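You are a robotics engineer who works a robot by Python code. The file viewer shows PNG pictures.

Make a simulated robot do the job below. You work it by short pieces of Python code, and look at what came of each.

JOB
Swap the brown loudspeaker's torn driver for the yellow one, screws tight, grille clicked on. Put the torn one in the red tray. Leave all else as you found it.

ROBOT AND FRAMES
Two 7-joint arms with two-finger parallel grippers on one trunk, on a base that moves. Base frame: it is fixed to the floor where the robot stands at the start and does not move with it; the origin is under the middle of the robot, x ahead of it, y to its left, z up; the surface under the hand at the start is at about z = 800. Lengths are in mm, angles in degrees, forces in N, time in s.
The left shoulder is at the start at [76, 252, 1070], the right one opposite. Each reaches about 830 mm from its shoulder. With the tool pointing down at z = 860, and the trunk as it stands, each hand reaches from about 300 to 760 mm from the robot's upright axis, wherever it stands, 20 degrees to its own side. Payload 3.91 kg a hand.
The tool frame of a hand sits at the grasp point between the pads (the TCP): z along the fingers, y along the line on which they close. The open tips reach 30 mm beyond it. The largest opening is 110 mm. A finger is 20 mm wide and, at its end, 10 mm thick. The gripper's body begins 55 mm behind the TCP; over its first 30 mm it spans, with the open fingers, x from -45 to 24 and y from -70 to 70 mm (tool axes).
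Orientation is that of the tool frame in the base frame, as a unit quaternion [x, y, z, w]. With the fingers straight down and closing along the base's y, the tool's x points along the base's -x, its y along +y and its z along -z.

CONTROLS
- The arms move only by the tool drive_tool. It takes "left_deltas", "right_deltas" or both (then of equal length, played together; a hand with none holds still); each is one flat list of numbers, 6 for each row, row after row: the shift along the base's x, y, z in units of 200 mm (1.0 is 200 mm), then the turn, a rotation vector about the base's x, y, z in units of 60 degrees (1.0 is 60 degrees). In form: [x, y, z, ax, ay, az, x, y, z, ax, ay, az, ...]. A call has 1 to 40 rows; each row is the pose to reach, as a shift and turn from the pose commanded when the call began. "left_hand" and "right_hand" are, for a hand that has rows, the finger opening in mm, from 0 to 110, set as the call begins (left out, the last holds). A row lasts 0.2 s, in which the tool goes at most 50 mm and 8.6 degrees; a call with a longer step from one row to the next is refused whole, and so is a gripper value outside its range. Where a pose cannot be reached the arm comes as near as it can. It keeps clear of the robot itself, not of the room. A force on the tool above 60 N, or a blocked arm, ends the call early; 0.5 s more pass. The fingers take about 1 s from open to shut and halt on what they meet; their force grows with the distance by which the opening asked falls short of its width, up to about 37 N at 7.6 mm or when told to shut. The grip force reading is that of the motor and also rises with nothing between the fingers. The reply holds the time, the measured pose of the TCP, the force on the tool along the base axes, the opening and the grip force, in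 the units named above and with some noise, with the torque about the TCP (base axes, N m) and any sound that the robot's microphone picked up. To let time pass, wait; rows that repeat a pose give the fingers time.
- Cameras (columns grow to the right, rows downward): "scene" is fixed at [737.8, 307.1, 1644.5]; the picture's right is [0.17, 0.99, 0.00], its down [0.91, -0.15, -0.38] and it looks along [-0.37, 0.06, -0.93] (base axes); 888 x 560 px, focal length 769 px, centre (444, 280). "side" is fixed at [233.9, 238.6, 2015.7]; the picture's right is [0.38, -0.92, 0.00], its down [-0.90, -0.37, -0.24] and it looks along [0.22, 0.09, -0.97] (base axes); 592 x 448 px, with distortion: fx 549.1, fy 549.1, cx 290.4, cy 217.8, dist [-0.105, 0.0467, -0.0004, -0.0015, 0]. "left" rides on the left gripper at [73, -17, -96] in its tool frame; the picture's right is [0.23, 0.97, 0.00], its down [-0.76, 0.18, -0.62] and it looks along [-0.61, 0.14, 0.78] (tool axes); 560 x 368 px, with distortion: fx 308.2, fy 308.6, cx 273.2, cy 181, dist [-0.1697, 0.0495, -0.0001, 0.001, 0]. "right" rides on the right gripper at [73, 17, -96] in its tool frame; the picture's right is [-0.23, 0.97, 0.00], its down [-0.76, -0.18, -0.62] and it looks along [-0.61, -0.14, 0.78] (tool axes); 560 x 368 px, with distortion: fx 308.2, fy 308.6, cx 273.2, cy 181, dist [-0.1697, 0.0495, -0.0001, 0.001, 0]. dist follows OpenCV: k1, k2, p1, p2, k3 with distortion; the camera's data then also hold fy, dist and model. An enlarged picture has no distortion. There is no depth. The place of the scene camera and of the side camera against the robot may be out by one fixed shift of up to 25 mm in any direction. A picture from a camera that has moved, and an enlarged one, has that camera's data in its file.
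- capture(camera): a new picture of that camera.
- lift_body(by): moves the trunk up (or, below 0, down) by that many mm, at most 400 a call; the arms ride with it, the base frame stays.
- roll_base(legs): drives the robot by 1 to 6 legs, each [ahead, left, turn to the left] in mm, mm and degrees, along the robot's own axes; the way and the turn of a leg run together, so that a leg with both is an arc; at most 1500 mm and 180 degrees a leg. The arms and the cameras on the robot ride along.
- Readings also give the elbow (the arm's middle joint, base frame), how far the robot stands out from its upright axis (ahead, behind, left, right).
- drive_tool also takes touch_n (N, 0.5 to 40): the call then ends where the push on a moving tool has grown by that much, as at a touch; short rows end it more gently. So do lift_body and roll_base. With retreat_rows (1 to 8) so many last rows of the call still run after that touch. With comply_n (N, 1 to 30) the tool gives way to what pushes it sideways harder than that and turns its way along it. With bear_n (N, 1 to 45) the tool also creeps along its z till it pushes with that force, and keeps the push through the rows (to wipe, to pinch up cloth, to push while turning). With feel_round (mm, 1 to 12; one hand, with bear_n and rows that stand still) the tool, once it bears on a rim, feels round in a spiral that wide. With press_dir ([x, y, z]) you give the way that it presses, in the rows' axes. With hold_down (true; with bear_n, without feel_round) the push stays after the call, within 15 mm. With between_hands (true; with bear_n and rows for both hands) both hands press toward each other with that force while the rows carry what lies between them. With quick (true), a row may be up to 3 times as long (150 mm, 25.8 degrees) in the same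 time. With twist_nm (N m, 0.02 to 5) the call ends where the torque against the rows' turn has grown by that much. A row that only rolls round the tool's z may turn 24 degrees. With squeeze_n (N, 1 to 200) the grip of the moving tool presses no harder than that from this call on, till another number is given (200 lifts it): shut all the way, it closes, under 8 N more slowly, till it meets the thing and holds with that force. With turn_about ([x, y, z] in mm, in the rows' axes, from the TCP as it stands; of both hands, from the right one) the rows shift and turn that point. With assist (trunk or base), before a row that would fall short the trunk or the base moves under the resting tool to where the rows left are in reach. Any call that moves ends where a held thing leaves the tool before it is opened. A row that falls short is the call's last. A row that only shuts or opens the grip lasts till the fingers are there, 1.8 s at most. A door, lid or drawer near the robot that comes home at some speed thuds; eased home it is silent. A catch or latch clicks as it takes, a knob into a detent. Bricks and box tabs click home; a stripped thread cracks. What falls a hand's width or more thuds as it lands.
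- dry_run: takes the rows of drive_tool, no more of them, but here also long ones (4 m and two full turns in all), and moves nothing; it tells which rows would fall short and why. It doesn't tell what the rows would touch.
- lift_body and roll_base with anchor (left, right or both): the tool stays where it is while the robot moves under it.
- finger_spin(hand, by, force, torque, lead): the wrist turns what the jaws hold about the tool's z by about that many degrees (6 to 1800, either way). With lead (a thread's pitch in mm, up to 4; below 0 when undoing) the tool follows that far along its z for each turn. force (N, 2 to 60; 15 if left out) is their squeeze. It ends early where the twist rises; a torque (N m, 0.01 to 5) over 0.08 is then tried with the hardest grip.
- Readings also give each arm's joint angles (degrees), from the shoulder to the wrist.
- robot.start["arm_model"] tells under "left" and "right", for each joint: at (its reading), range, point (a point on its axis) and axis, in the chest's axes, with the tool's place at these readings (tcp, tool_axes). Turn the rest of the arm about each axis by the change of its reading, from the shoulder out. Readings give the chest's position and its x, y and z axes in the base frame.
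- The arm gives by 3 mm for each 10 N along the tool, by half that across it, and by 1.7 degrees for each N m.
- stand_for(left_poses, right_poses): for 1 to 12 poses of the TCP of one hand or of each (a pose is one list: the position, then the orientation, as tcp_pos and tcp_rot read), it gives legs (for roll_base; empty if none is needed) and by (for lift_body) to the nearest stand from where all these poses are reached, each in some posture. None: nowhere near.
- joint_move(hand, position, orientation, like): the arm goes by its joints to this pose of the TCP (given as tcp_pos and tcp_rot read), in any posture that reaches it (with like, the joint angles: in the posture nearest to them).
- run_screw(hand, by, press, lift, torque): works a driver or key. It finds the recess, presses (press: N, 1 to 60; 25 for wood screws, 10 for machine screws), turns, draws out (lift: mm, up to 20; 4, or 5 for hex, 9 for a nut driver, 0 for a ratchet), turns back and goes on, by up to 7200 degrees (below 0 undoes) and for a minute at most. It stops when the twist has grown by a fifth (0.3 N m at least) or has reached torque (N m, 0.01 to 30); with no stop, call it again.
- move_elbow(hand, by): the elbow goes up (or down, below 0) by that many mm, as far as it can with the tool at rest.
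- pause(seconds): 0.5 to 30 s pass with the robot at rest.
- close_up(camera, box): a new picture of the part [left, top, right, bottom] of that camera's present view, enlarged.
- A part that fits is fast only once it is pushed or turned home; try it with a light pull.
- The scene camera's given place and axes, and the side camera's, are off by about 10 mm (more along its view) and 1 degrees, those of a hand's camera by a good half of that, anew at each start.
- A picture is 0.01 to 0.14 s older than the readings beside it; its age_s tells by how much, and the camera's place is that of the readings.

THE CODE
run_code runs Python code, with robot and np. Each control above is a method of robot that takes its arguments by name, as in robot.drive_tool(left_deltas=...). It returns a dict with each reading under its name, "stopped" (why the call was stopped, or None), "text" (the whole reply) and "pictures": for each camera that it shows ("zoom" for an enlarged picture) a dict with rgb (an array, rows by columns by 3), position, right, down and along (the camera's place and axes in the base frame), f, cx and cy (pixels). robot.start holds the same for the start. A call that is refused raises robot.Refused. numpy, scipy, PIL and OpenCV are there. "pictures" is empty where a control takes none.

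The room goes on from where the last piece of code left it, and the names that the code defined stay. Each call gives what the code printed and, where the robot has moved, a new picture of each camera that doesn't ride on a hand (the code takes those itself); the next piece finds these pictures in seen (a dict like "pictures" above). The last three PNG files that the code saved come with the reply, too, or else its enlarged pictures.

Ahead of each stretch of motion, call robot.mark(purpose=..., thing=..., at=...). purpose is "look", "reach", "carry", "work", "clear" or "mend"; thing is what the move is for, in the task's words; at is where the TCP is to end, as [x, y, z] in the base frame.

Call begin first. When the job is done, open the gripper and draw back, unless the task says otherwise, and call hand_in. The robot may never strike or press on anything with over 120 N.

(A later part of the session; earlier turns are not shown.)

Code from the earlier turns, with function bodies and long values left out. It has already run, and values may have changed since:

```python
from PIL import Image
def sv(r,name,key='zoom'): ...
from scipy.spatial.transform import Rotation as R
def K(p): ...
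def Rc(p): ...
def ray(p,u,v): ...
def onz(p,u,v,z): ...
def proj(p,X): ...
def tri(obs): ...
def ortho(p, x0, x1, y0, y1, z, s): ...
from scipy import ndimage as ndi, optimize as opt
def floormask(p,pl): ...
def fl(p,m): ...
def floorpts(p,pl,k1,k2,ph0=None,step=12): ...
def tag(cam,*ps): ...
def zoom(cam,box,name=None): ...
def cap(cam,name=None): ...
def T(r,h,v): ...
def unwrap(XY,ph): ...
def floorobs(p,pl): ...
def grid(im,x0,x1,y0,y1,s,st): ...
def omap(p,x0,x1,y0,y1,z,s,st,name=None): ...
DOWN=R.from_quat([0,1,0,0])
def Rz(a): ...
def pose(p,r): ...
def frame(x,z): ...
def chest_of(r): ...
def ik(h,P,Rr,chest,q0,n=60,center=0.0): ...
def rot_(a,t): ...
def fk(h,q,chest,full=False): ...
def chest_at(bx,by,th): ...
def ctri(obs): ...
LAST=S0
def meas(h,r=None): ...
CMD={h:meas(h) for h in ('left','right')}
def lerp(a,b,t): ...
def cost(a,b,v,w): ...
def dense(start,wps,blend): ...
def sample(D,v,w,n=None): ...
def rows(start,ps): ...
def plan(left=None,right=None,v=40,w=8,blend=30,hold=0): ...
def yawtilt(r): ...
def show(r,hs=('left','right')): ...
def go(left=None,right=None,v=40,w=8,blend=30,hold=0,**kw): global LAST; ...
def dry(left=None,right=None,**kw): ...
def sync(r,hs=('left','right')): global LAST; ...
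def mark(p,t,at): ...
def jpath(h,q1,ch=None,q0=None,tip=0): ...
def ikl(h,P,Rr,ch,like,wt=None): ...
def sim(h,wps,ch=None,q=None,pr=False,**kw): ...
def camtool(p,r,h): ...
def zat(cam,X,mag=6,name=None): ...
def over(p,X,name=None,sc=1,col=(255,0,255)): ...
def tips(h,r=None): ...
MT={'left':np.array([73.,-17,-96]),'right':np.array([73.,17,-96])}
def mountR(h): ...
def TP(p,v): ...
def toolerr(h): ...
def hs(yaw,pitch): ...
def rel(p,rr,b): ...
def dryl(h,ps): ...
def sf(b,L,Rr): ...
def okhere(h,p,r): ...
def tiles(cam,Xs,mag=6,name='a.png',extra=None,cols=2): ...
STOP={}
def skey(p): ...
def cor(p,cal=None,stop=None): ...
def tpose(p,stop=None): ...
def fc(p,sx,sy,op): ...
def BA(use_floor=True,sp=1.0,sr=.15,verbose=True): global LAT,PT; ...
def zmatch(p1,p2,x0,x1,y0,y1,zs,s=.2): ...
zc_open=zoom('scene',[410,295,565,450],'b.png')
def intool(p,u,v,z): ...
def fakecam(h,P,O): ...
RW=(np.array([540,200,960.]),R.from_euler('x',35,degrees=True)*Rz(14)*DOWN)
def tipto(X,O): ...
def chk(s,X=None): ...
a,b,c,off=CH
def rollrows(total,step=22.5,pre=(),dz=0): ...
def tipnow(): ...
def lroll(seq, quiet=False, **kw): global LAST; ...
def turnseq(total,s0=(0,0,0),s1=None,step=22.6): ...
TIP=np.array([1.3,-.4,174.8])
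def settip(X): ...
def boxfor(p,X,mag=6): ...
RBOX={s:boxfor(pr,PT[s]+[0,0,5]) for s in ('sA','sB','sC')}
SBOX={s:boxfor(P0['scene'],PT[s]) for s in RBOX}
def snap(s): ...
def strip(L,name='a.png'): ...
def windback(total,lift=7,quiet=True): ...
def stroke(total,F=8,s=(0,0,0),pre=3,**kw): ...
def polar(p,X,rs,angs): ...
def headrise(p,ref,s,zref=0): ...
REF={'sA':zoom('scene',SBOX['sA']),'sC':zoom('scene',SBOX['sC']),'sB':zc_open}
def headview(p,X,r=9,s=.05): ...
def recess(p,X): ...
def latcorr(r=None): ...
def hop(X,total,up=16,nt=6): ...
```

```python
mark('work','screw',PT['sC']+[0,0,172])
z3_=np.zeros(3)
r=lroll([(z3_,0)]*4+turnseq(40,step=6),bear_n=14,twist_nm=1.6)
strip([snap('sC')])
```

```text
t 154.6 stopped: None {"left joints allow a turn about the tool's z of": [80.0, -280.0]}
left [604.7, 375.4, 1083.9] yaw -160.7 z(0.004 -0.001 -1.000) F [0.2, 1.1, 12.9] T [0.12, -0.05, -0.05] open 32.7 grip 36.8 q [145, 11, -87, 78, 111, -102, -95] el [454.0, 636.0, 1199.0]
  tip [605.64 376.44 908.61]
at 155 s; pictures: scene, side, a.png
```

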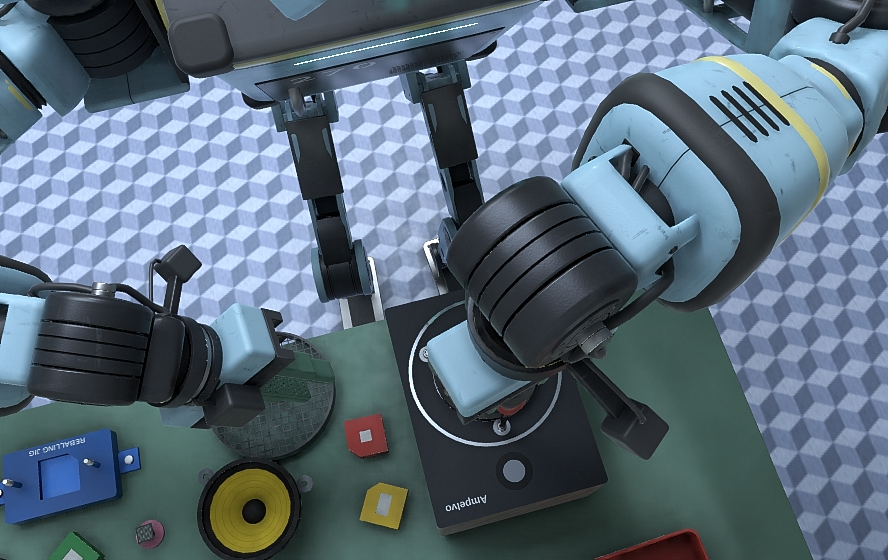

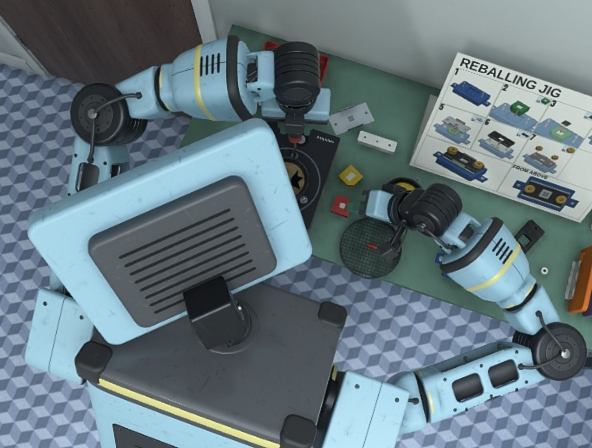

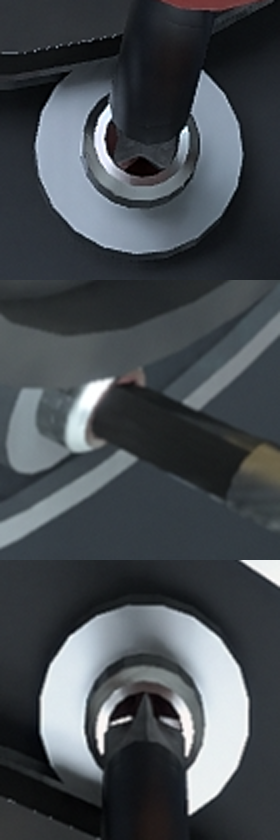

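```python
def windback(total,lift=5.5,quiet=True):
    f=max(0,LAST['left_ft_force'][2]+1);c=latcorr()*.8;c=c*min(1,1.5/max(np.linalg.norm(c),1e-6))
    s=np.array([0,0,lift+.3*f]);tp=tipnow()
    r=lroll([(s,0),(s+c,0)]+turnseq(total,s+c),quiet=quiet);settip(tp+[0,0,lift]);return r
stroke(250,F=9,pre=0);SN=[]
for i in range(3):
    r=windback(-270);SN.append(snap('sC'));print(headrise(zoom('scene',SBOX['sC']),REF['sC'],'sC'))
    stroke(270,pre=2)
SN.append(snap('sC'));strip(SN)
```

```text
t 157.9 tip [605.64 376.44 909.76] F [0.9, 0.7, 9.4] T [0.05, -0.12, 0.0] None None
(0.7, np.float64(0.7))
t 165.2 tip [605.64 376.44 909.44] F [-0.1, 0.2, 8.7] T [-0.06, -0.04, 0.0] None None
(0.9, np.float64(0.38))
t 172.4 tip [605.64 376.44 910.62] F [0.4, -0.1, 8.9] T [0.06, -0.08, -0.02] None None
(1.6, np.float64(0.39))
t 179.5 tip [605.64 376.44 910.52] F [-0.5, 0.1, 9.1] T [0.08, 0.03, 0.01] None None
at 180 s; pictures: scene, side, a.png
```

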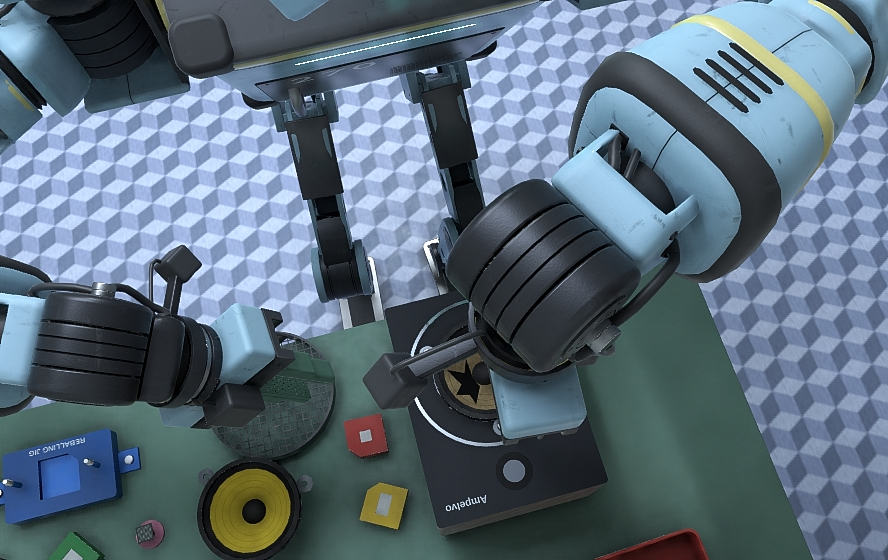

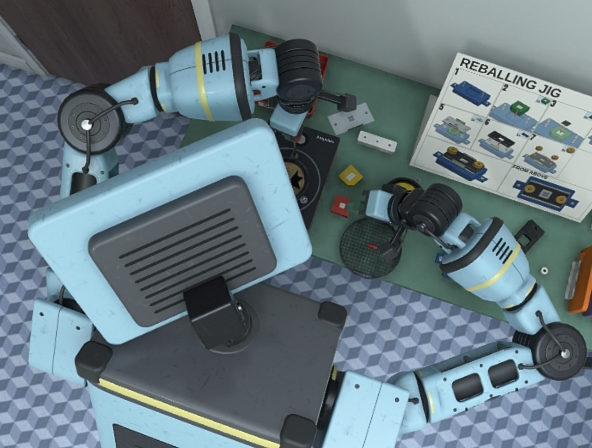

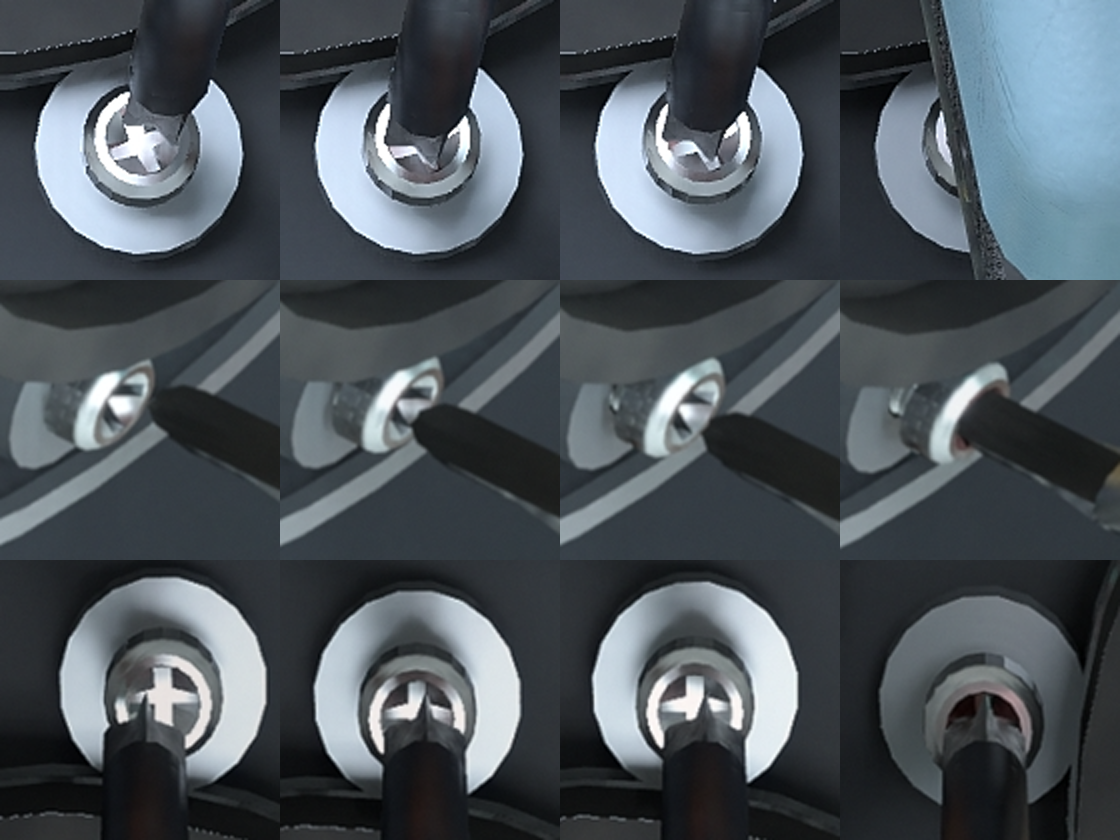

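```python
SN=[]
for i in range(3):
    r=windback(-270);print(headrise(zoom('scene',SBOX['sC']),REF['sC'],'sC'))
    if i==2: SN.append(snap('sC'))
    stroke(270,pre=2,F=7);SN.append(snap('sC'))
strip(SN);zoom('right',RBOX['sC'],'b.png');
```

```text
(2.4, np.float64(0.51))
t 186.8 tip [605.64 376.44 911.98] F [-0.6, 0.0, 6.2] T [-0.08, 0.08, 0.01] None None
(3.0, np.float64(0.44))
t 193.9 tip [605.64 376.44 912.44] F [0.5, -0.4, 7.4] T [-0.05, -0.07, 0.0] None None
(3.3, np.float64(0.42))
t 201.2 tip [605.64 376.44 912.51] F [-0.5, 0.5, 7.8] T [0.01, 0.01, -0.01] None None
at 201 s; pictures: scene, side, a.png, b.png
```

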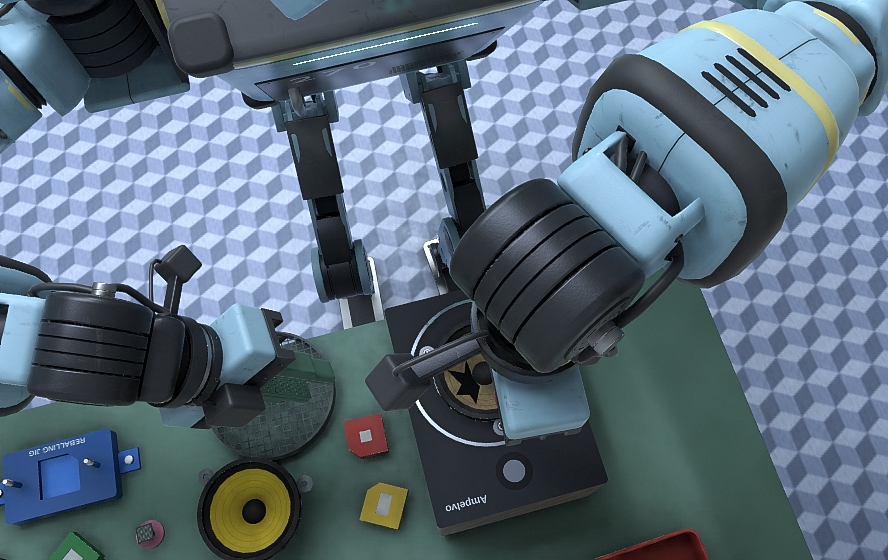

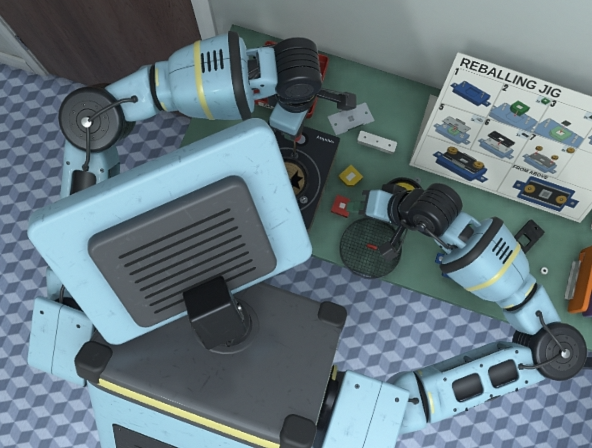

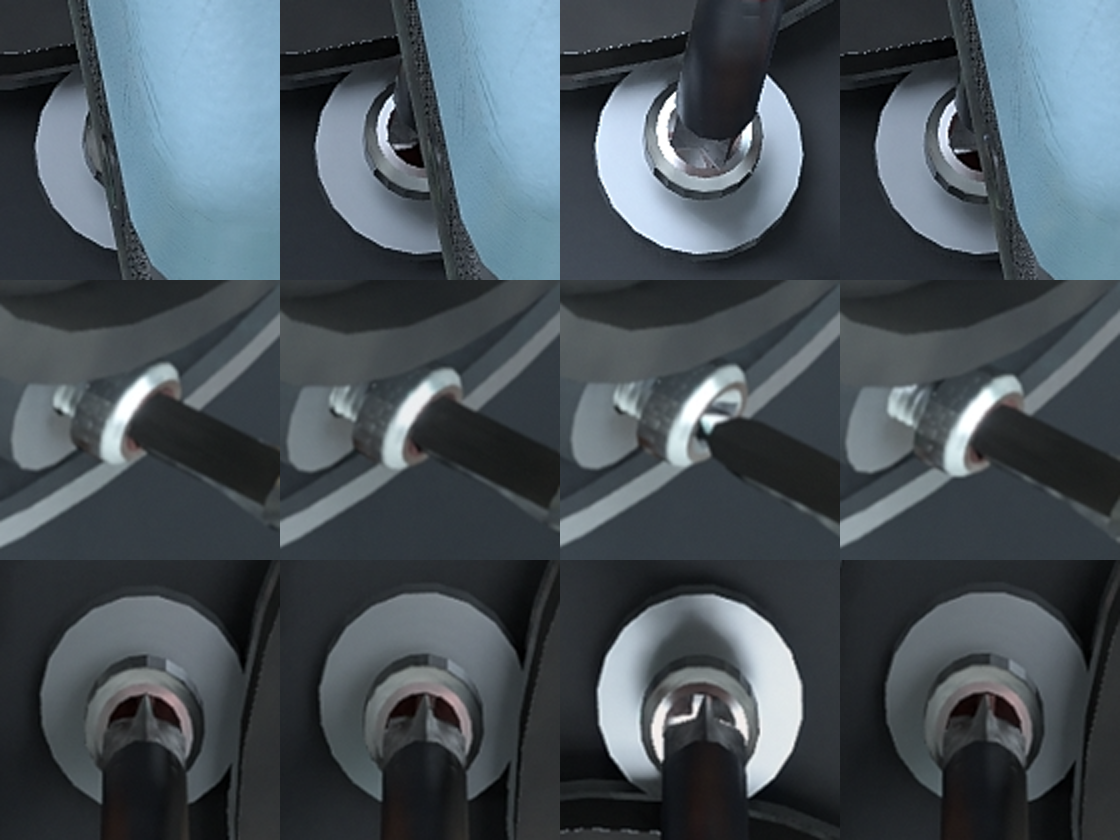

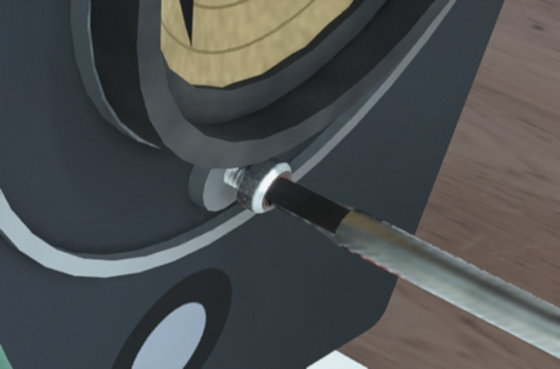

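```python
SN=SN[-1:]
r=windback(-270,lift=6);print(headrise(zoom('scene',SBOX['sC']),REF['sC'],'sC'));SN.append(snap('sC'))
stroke(270,pre=2,F=6);SN.append(snap('sC'))
strip(SN)
```

```text
(4.2, np.float64(0.47))
t 208.5 tip [605.64 376.44 912.59] F [-0.5, -0.8, 6.4] T [-0.1, 0.07, -0.02] None None
at 208 s; pictures: scene, side, a.png
```

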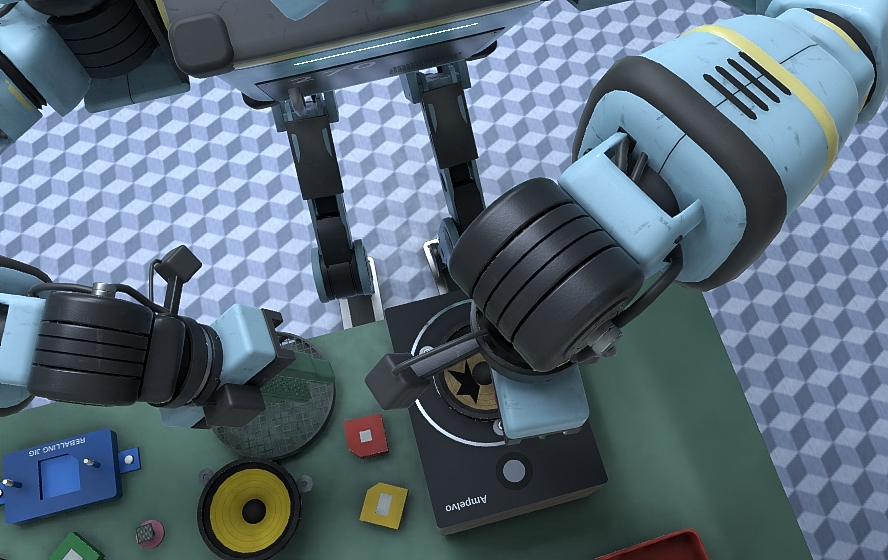

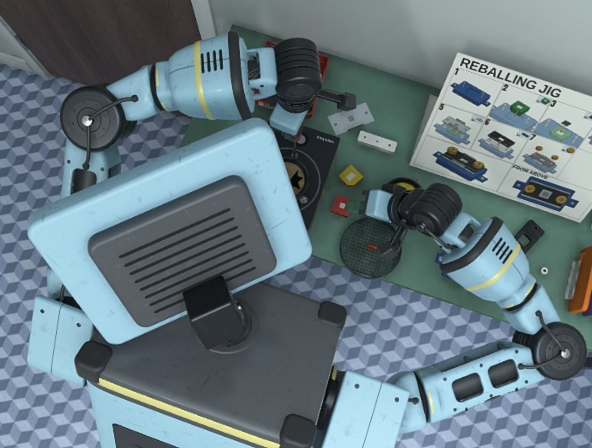

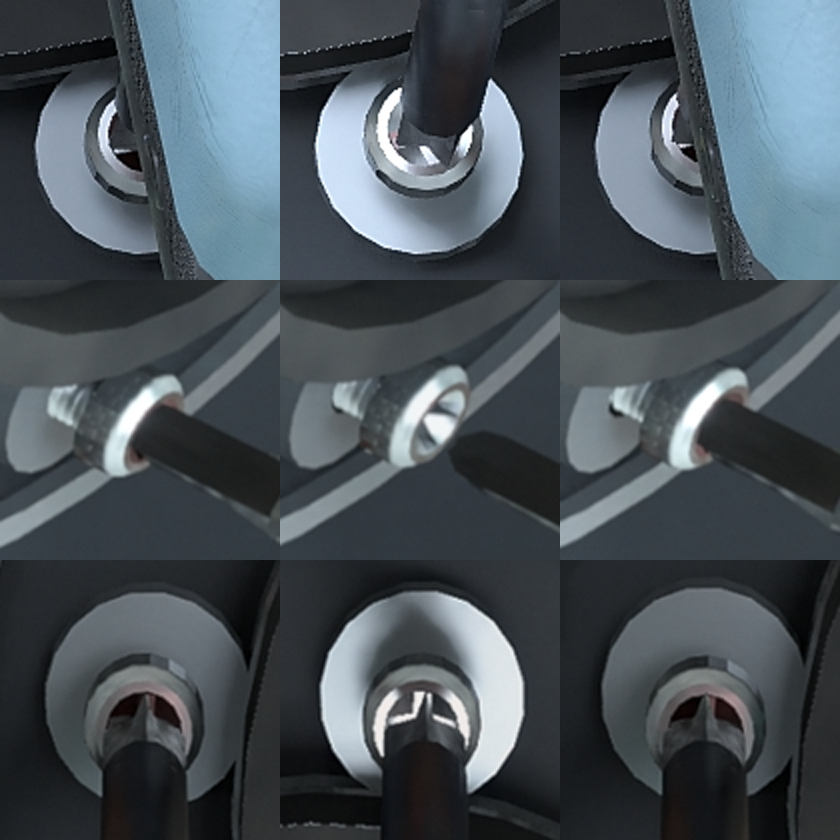

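```python
mark('reach','screw',PT['sA']+[0,0,180])
r=hop(PT['sA']+[0,0,5],-280)
CH=chk('sA')
```

```text
t 212.9 stopped: None {"left joints allow a turn about the tool's z of": [60.0, -290.0]}
left [524.4, 320.4, 1090.5] yaw 169.2 z(0.002 0.002 -1.000) F [0.0, 0.0, -0.3] T [0.01, 0.03, -0.03] open 32.7 grip 37.9 q [146, 7, -81, 89, 114, -102, -109] el [455.0, 610.0, 1211.0]
  tip [523.59 320.95 918.5 ]
at 213 s; pictures: scene, side, a.png
```

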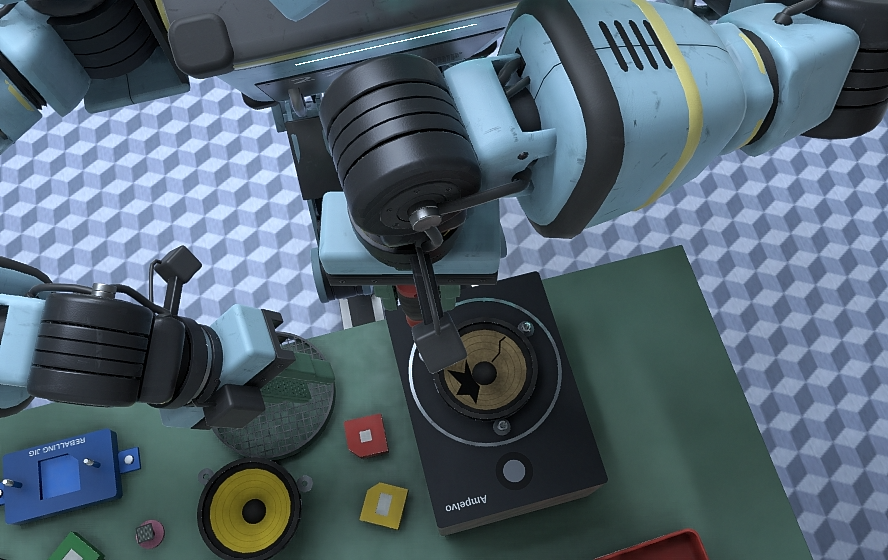

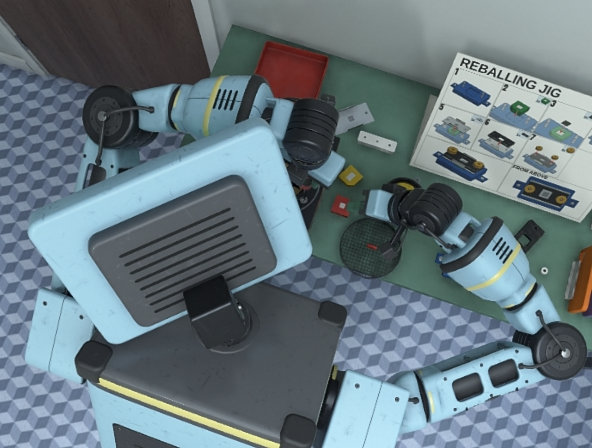

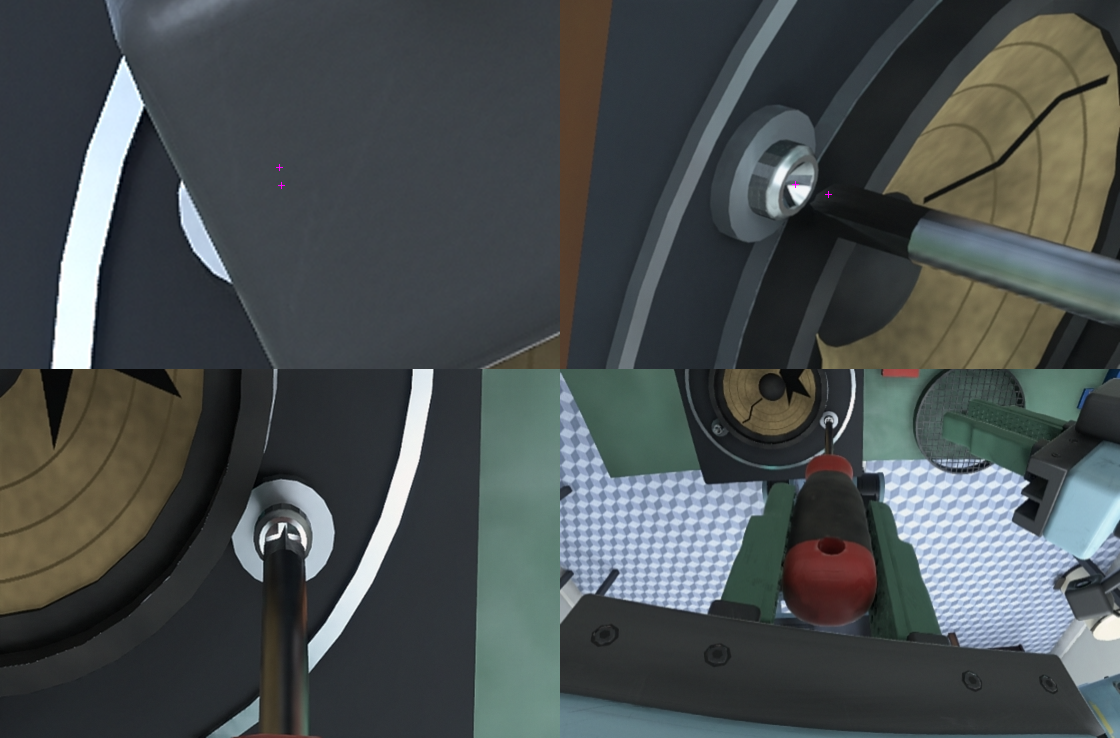

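```python
mark('work','screw',PT['sA']+[0,0,172])
settip(PT['sA']+[1.9,0,4]);s=np.array([-1.9,0,0])
r=lroll([(s,0)]*4+turnseq(30,s,step=6)+[(s,30+a_) for _,a_ in turnseq(245)],bear_n=12)
SN=[snap('sA')]
for i in range(2):
    r=windback(-270,lift=6)
    if i==0: SN.append(snap('sA'))
    stroke(270,pre=2);SN.append(snap('sA'))
strip(SN)
```

```text
t 218.0 stopped: None {"left joints allow a turn about the tool's z of": [340.0, -20.0]}
left [522.9, 322.2, 1084.5] yaw 83.9 z(0.012 0.005 -1.000) F [0.6, 0.5, 12.5] T [0.11, -0.07, 0.03] open 32.7 grip 37.3 q [169, 5, -110, 90, 137, -80, 152] el [388.0, 596.0, 1308.0]
  tip [523.99 321.52 909.29]
t 225.5 tip [523.99 321.52 909.74] F [-0.4, -0.5, 9.2] T [-0.06, 0.11, -0.01] None None
t 232.8 tip [523.99 321.52 910.47] F [0.1, 0.3, 8.1] T [0.03, -0.13, -0.01] None None
at 233 s; pictures: scene, side, a.png
```

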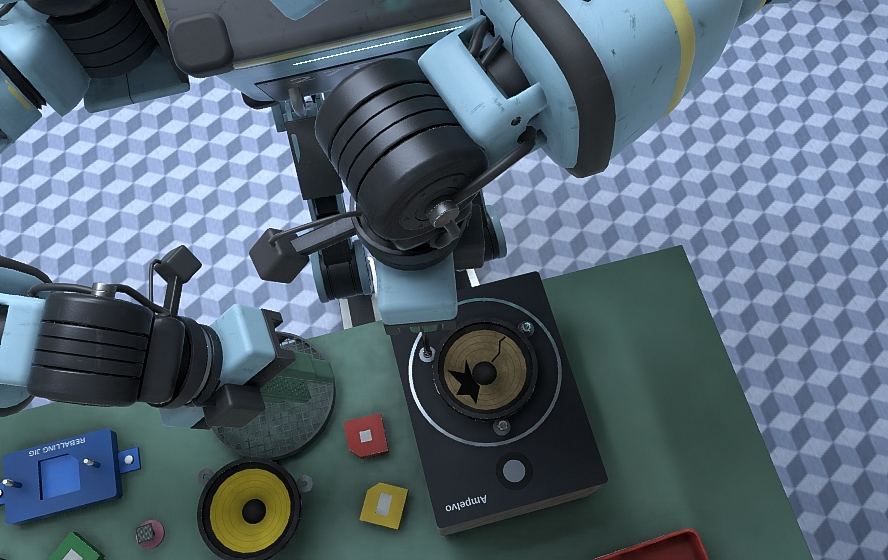

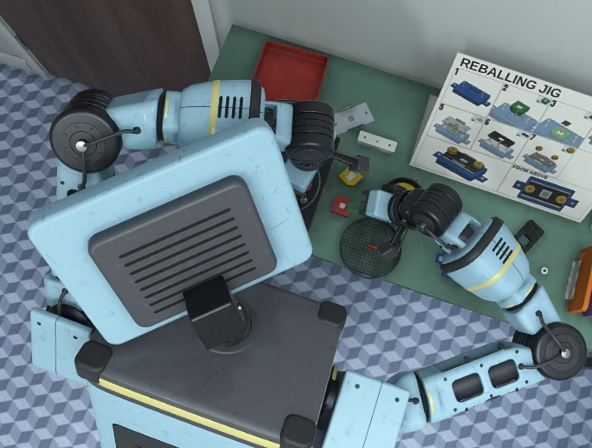

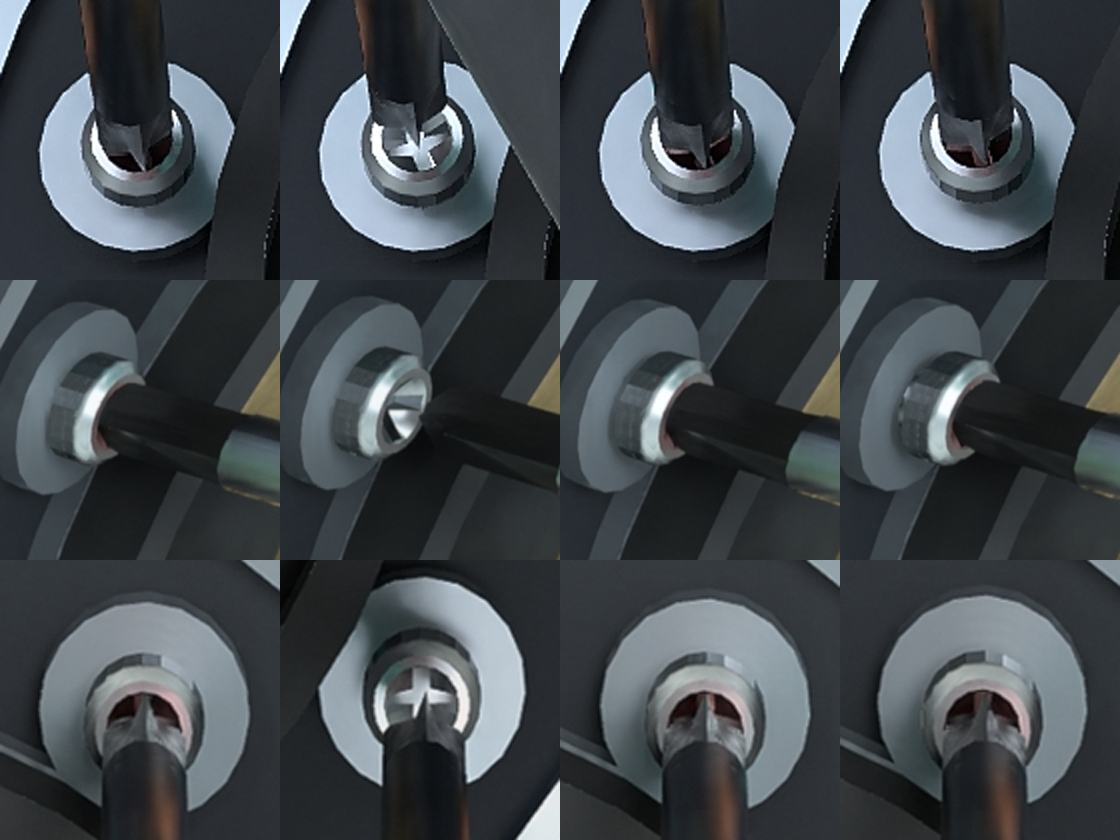

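```python
SN=[]
for i in range(5):
    r=windback(-270,lift=6)
    stroke(270 if i<4 else 150,pre=2,F=7 if i<3 else 6)
    if i>0: SN.append(snap('sA'))
strip(SN);zoom('right',RBOX['sA'],'b.png');show(LAST)
```

```text
t 240.1 tip [523.99 321.52 911.76] F [-1.0, -1.0, 6.7] T [-0.05, 0.0, 0.01] None None
t 247.4 tip [523.99 321.52 912.  ] F [0.7, -0.3, 6.8] T [-0.06, 0.12, -0.01] None None
t 254.6 tip [523.99 321.52 912.55] F [-0.2, -0.3, 4.6] T [0.02, 0.06, 0.01] None None
t 262.0 tip [523.99 321.52 913.23] F [0.0, -0.9, 5.2] T [-0.01, -0.01, 0.02] None None
t 267.8 tip [523.99 321.52 913.03] F [-0.6, 0.9, 7.1] T [0.07, 0.11, -0.01] None None
t 267.8 stopped: None {"left joints allow a turn about the tool's z of": [220.0, -140.0]}
left [525.4, 320.2, 1087.3] yaw -35.2 z(0.002 0.006 -1.000) F [-0.6, 0.9, 7.1] T [0.07, 0.11, -0.01] open 32.7 grip 37.4 q [152, 7, -89, 89, 120, -95, 43] el [439.0, 612.0, 1238.0]
right [539.5, 200.3, 960.9] yaw 11.7 z(-0.001 0.571 -0.821) F [-0.4, 0.7, 0.6] T [-0.03, 0.01, -0.03] open 21.8 grip 0.1 q [120, 60, -78, 124, -73, 67, -126] el [409.0, -181.0, 1066.0]
at 268 s; pictures: scene, side, a.png, b.png
```

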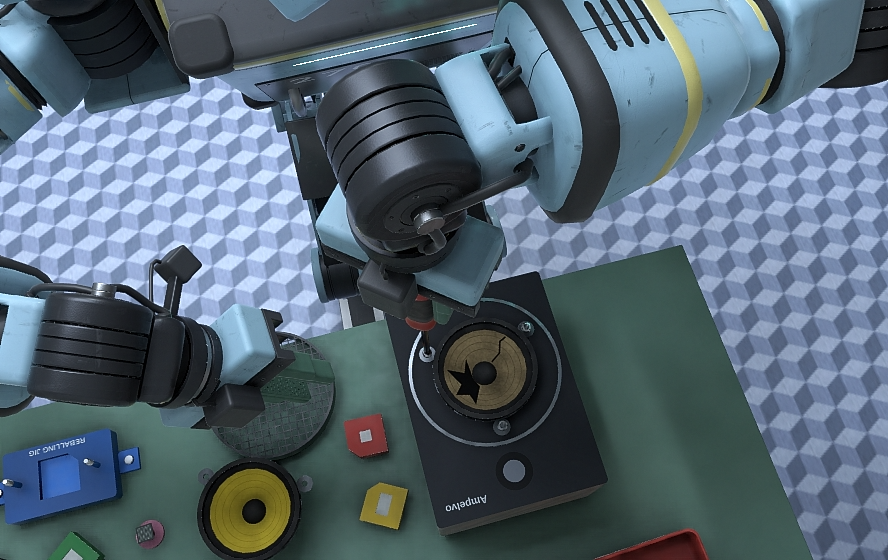

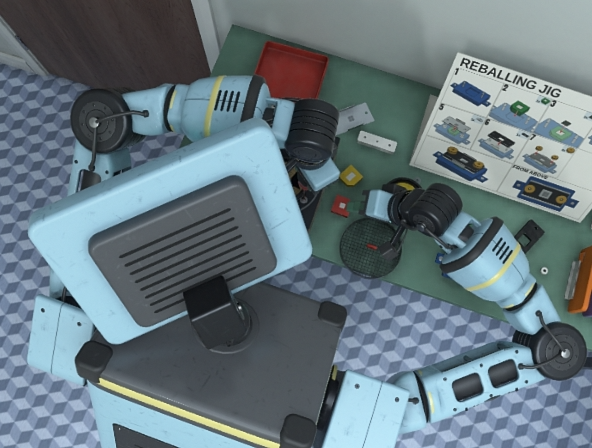

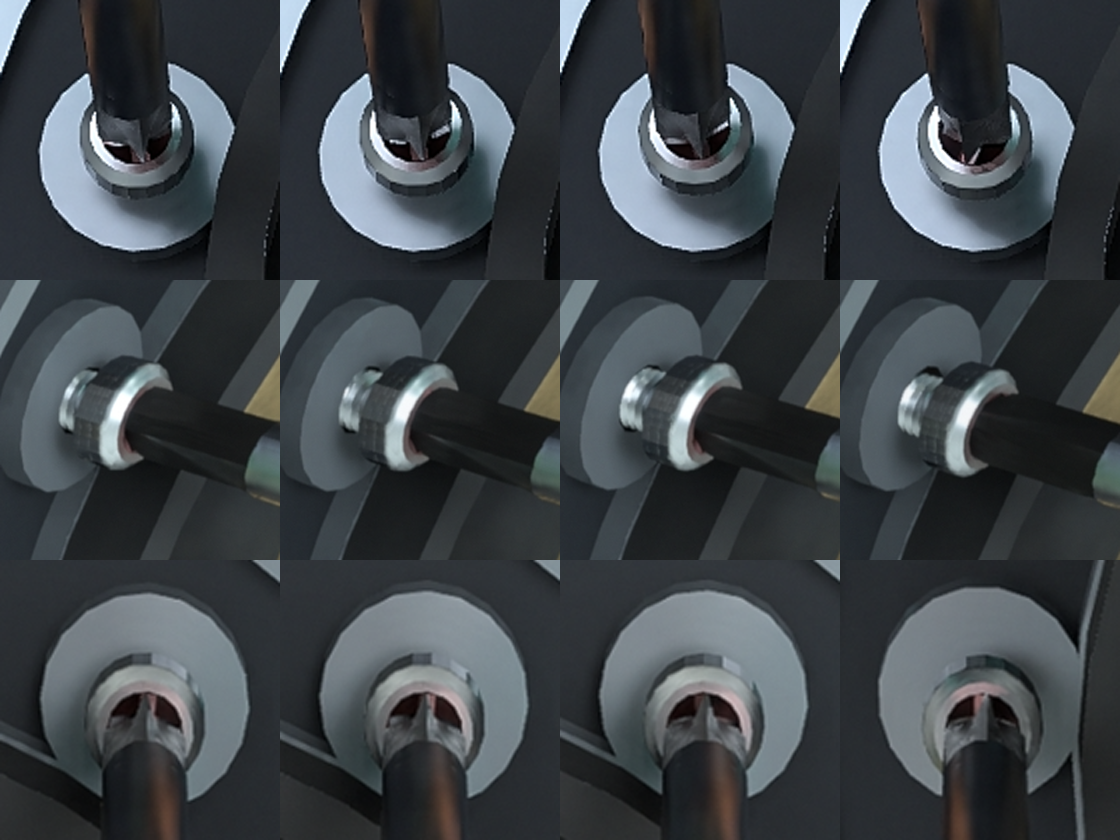

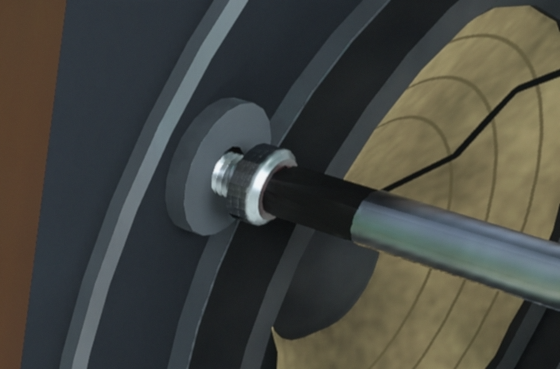

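```python
CEN=(PT['sA']+PT['sB']+PT['sC'])/3;ANG={s:np.degrees(np.arctan2(*(PT[s]-CEN)[1::-1])) for s in RBOX};print(CEN,ANG,[np.linalg.norm(PT[s]-CEN) for s in RBOX])
for P,yw,tl in (([530,690,1030],-14,35),([530,690,1030],-30,35),([540,680,1020],-35,30)):
    O=R.from_euler('x',-tl,degrees=True)*Rz(yw)*DOWN;p=fakecam('left',np.array(P),O)
    print(yw,tl,p['position'],P+O.apply(TIP),proj(p,[PT[k] for k in ('sA','sB','sC')]).round().tolist())
LW=(np.array([540,680,1020.]),R.from_euler('x',-30,degrees=True)*Rz(-35)*DOWN)
def out(s): return np.array([np.cos(np.radians(ANG[s])),np.sin(np.radians(ANG[s])),0])
YAW={'sA':ANG['sA']+180,'sB':ANG['sB']-180,'sC':ANG['sC']}
def gpose(s,z): p=PT[s]+3*out(s);return (np.array([p[0],p[1],z]),Rz(YAW[s])*DOWN)
cl=[(CMD['left'][0]+[0,0,30],None),([530,520,1118],None),LW]
dry(left=cl,blend=20);sim('left',cl)
a_,PS=plan(left=cl,blend=20);print(np.array([p+o.apply(TIP) for p,o in PS['left']]).round())
sim('right',[gpose('sA',960)])
```

```text
[548.81 372.5  911.23] {'sA': np.float64(-115.95810035244696), 'sB': np.float64(124.23616097716516), 'sC': np.float64(3.9691760940349954)} [np.float64(56.70137954657365), np.float64(56.89660844776182), np.float64(56.96604379996949)]
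-14 35 [ 455.06  746.02 1107.97] [528.64 589.68 886.85] [[93.0, 31.0], [133.0, 29.0], [132.0, 96.0]]
-30 35 [ 458.28  762.9  1096.15] [528.67 589.99 886.64] [[112.0, 77.0], [144.0, 66.0], [160.0, 128.0]]
-35 30 [ 470.45  752.2  1089.17] [538.71 592.96 868.41] [[93.0, 100.0], [123.0, 84.0], [147.0, 147.0]]
rows 13 every row is in reach
  sim end [135.  70. -86. 102. 124. -89.  -3.] 0.0 [ 266.  890. 1102.]
[[524. 322. 928.]
 [525. 343. 943.]
 [525. 381. 943.]
 [526. 418. 943.]
 [527. 456. 943.]
 [528. 493. 943.]
 [530. 524. 937.]
 [531. 539. 919.]
 [533. 553. 903.]
 [535. 567. 889.]
 [537. 580. 878.]
 [538. 588. 871.]
 [539. 593. 868.]]
  sim end [ 132.   20.  -86.  109.  -79.   94. -150.] 0.0 [ 515.   11. 1125.]
at 268 s; pictures: scene, side
```

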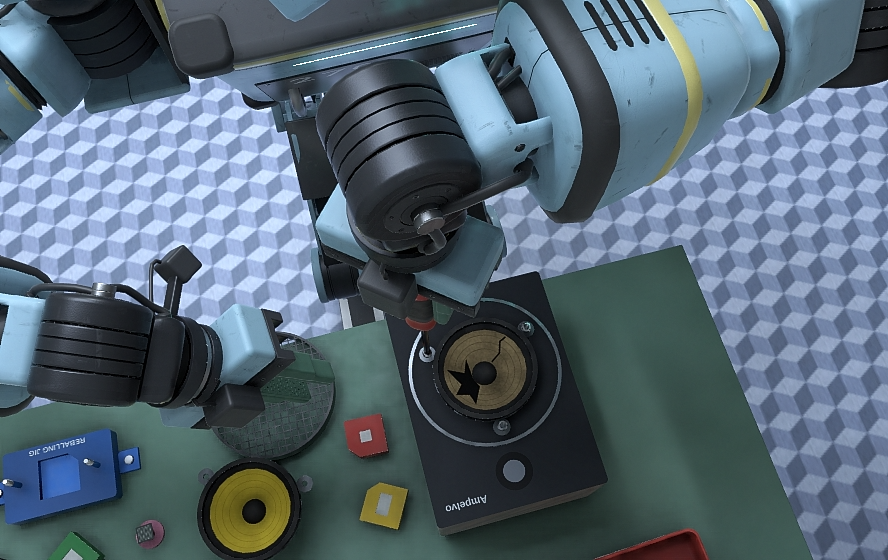

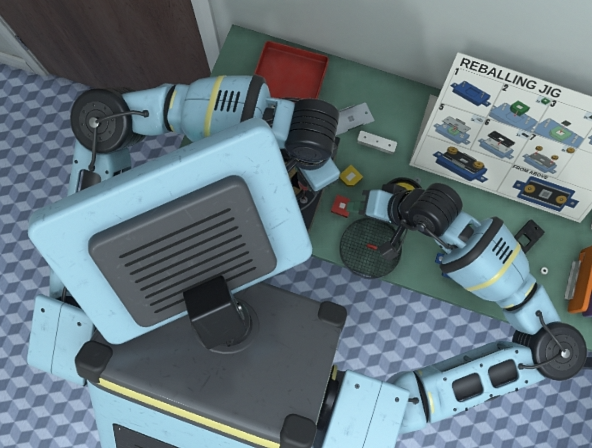

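```python
mark('reach','screw',gpose('sA',939.5)[0])
r=go(left=[(CMD['left'][0]+[0,0,32],None),([530,520,1120],None),LW],right=[([528,290,965],lerp(RW,gpose('sA',0),.8)[1]),gpose('sA',953)],blend=14,right_hand=18)
def toolpt(p,u,v,h='right',z=None,P=None):
    # where the pixel lies at height z, with the hand taken to be at its commanded pose
    o,d=ray(cor(p),u,v);Pc,Oc=tpose(p);o=Oc.inv().apply(o-Pc);d=Oc.inv().apply(d)
    Pw,Ow=P or CMD[h];o=Pw+Ow.apply(o);d=Ow.apply(d);return o+d*(z-o[2])/d[2]
def setstop(p,h='right'):
    STOP.pop(skey(p),None);P,O=tpose(p);STOP[skey(p)]=np.r_[CMD[h][0]-P,np.degrees((CMD[h][1]*O.inv()).as_rotvec())]
FBOX=[235,70,328.3,131.3]
def rlook(X,name='a.png',box=None):
    p=cap('right');setstop(p);z=zoom('right',box or FBOX)
    Image.fromarray(np.vstack([over(z,X,sc=2),np.hstack([p['rgb'],zat('left',np.atleast_2d(X)[0])['rgb'][:368]])])).save(name);return z
toolerr('right')
z=rlook([PT['sA']+[0,0,3.7],PT['sA']+[0,0,-4.5]])
```

```text
t 270.8 stopped: None {"left joints allow a turn about the tool's z of": [170.0, -180.0], "right joints allow a turn about the tool's z of": [340.0, -20.0]}
left [541.0, 680.8, 1017.3] yaw -31.3 z(0.003 -0.498 -0.867) F [-0.8, 0.5, -1.3] T [0.04, -0.03, 0.0] open 32.7 grip 36.9 q [136, 70, -88, 102, 124, -89, -4] el [264.0, 892.0, 1104.0]
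right [522.8, 319.6, 955.1] yaw 64.1 z(0.000 0.000 -1.000) F [-0.1, -0.4, -1.4] T [0.01, 0.01, -0.05] open 17.7 grip 0.1 q [131, 20, -87, 110, -80, 93, -150] el [516.0, 9.0, 1122.0]
right camera-derived TCP [521.69 319.16 954.12] minus reading [-1.11 -0.44 -0.98] [ 0.   -0.02  0.01] minus cmd [-0.98  0.33  1.12] [ 0.   -0.02  0.07]
at 271 s; pictures: scene, side, a.png
```

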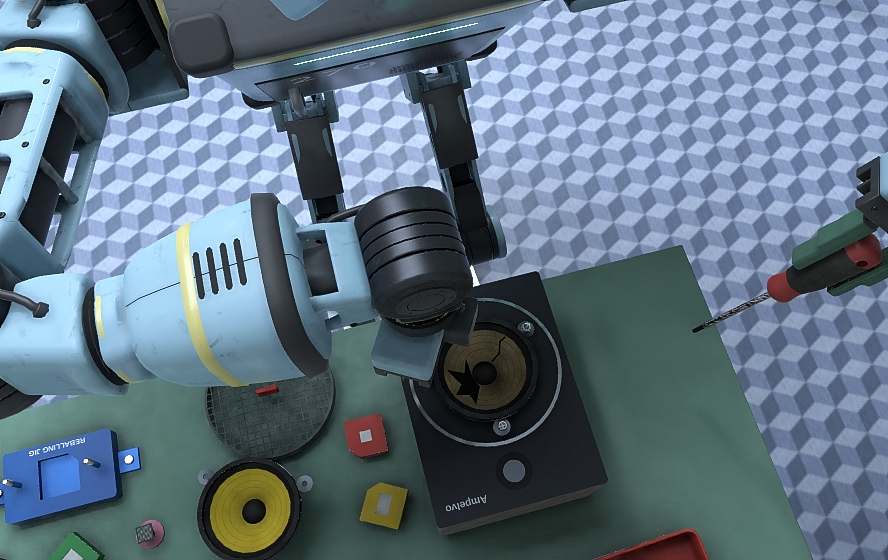

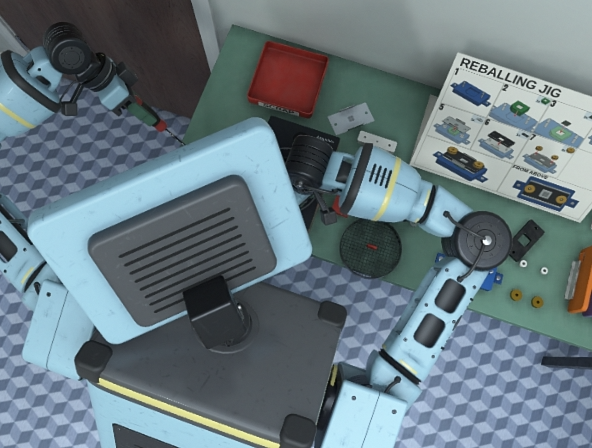

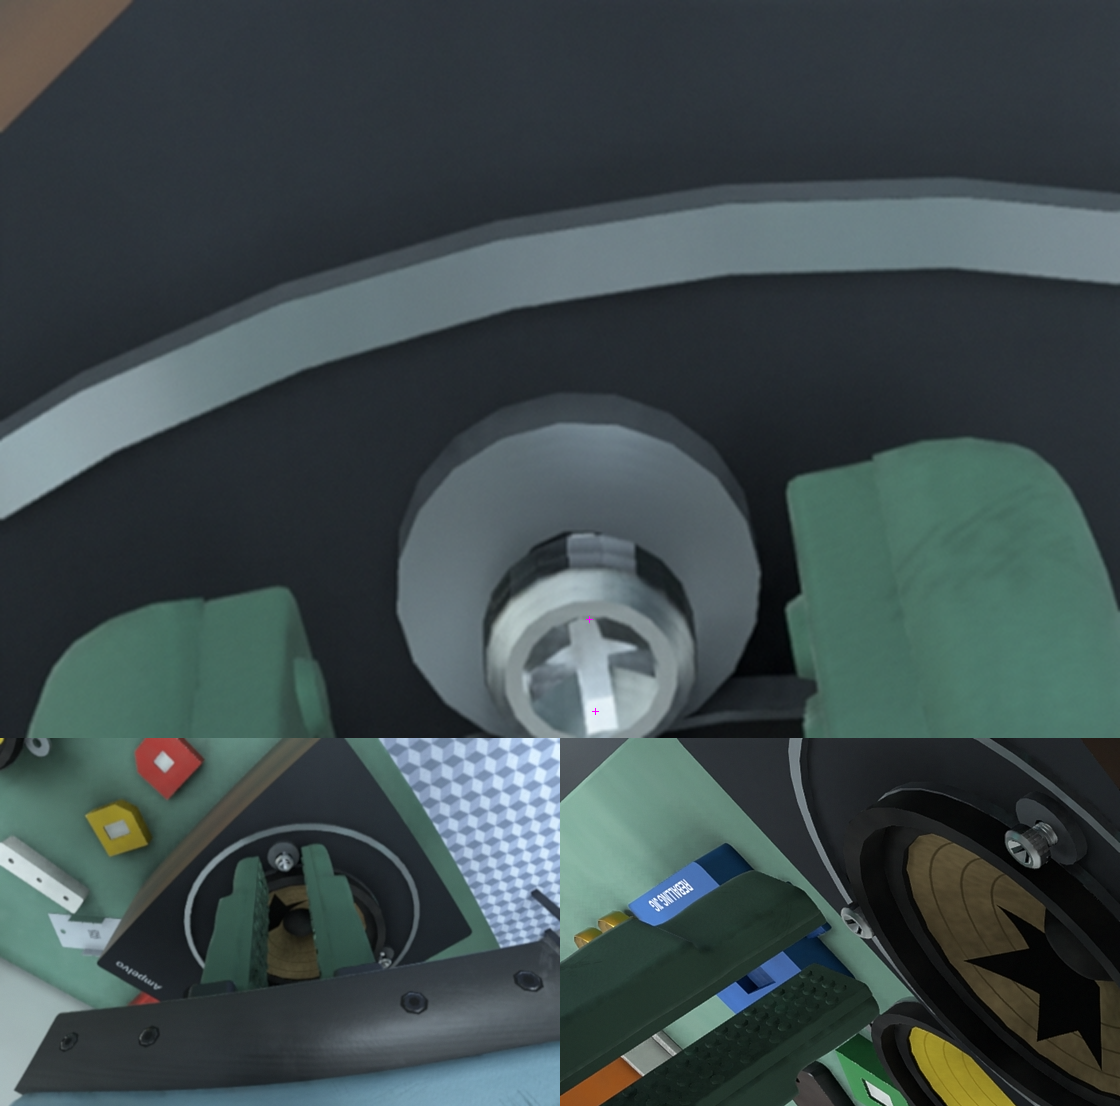

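```python
def sampler(pics):
    qs=[cor(p) for p in pics]
    def f(X):
        o=np.full((len(X),3),np.nan)
        for q in qs:
            uv=proj(q,X);H,W=q['rgb'].shape[:2];m=(uv[:,0]>1)&(uv[:,0]<W-2)&(uv[:,1]>1)&(uv[:,1]<H-2)
            if m.all():
                return np.stack([ndi.map_coordinates(q['rgb'][...,c],[uv[:,1],uv[:,0]],order=1,output=float) for c in range(3)],1)
        return o
    return f
def cover(cam,X,mag=4):
    p=cap(cam);q=cor(p);H,W=p['rgb'].shape[:2];uv=proj(q,X);w,h=W/mag/2,H/mag/2
    ok=(uv[:,0]>3)&(uv[:,0]<W-3)&(uv[:,1]>3)&(uv[:,1]<(H-3 if cam not in MT else 275));uv=uv[ok];pics=[]
    while len(uv):
        near=uv[(abs(uv[:,0]-uv[0,0])<1.4*w)&(abs(uv[:,1]-uv[0,1])<1.4*h)];c=np.clip(near.mean(0),uv[0]-[.65*w,.65*h],uv[0]+[.65*w,.65*h])
        keep=~((abs(uv[:,0]-c[0])<.75*w)&(abs(uv[:,1]-c[1])<.75*h));uv=uv[keep]
        u=np.clip(c[0],w,W-w);v=np.clip(c[1],h,H-h);pics.append(zoom(cam,[u-w,v-h,u+w,v+h]))
    return pics
def edgepts(pics,C,rad,sign,win=3.0,wall=0,step=3,thr=6,green=True):
    # sign +1: gets brighter outward. wall +1: a wall faces outward at this edge, -1 inward; edges with a visible wall are skipped
    f=sampler(pics);cp=cor(pics[0])['position'];o=[];rs=np.arange(rad-win,rad+win,.05)
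    for a in np.radians(np.arange(0,360,step)):
        e=np.array([np.cos(a),np.sin(a),0]);v=cp-(C+rad*e)
        if wall and wall*(v@e)/v[2]>0.02: continue
        c=f(C+rs[:,None]*e)
        if np.isnan(c).any(): continue
        if green and ((c[:,1]>c[:,2]+1)&(c[:,1]>1.3*c[:,0]+2)).mean()>.05: continue
        g=ndi.gaussian_filter1d(c.mean(1),4,order=1)*sign*20;i=np.argmax(g[6:-6])+6
        if g[i]>thr: o.append(C+rs[i]*e)
    return np.array(o).reshape(-1,3)
ZRING=906.0
Cr=np.array([CEN[0],CEN[1],ZRING])
ei=edgepts([zc_open],Cr,70,1,wall=-1,green=False);eo=edgepts([zc_open],Cr,73,-1,wall=1,green=False)
def cres(x): return np.r_[np.linalg.norm(ei[:,:2]-x[:2],axis=1)-x[2],np.linalg.norm(eo[:,:2]-x[:2],axis=1)-x[3]]
s_=opt.least_squares(cres,[*CEN[:2],70,73],loss='cauchy',f_scale=.15);print(len(ei),len(eo),s_.x,np.median(abs(s_.fun)))
print(np.median(np.linalg.norm(ei[:,:2]-CEN[:2],axis=1)),np.median(np.linalg.norm(eo[:,:2]-CEN[:2],axis=1)))
RI,RO=s_.x[2:];Cr[:2]=s_.x[:2]
tt=np.radians(np.arange(0,360,6));CIRC=np.c_[np.cos(tt),np.sin(tt),0*tt]
def fitshift(pics,circles,prior=3.):
    # shift of the camera that puts the edges on their circles
    cp=cor(pics[0])['position']
    def res(d):
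        o=[]
        for E,C,rad in circles:
            if len(E):
                v=E-cp;X=cp+d+v*((C[2]-cp[2]-d[2])/v[:,2:3]);o.append(np.linalg.norm(X[:,:2]-C[:2],axis=1)-rad)
        return np.concatenate(o+[d/prior*.15])
    s=opt.least_squares(res,np.zeros(3),loss='soft_l1',f_scale=.3);s=opt.least_squares(res,s.x,loss='cauchy',f_scale=.15);return s.x,np.median(abs(s.fun)),(abs(s.fun)<.3).sum()
def ringloc(h='right',apply=True):
    p=cap(h);setstop(p,h);pics=cover(h,Cr+71.5*CIRC);tot=np.zeros(3)
    for win in (3.5,1.5):
        d,m,n=fitshift(pics,[(edgepts(pics,Cr,RI,1,win,-1),Cr,RI),(edgepts(pics,Cr,RO,-1,win,1),Cr,RO)]);STOP[skey(p)][:3]+=d;tot+=d
    print('ring: hand is off by',tot,'resid',round(m,2),'n',n)
    if apply and n>25: CMD[h]=(CMD[h][0]+tot,CMD[h][1])
    return tot
ringloc()
FBOX=[237,92,330.3,153.3]
z=rlook([PT['sA']+[0,0,3.7],PT['sA']+[0,0,-4.3]])
```

```text
49 74 [548.66 372.39  69.82  72.93] 0.04371784623766928
69.69999999999987 72.99999999999983
ring: hand is off by [ 0.13  1.12 -0.  ] resid 0.05 n 82
at 271 s; pictures: a.png
```

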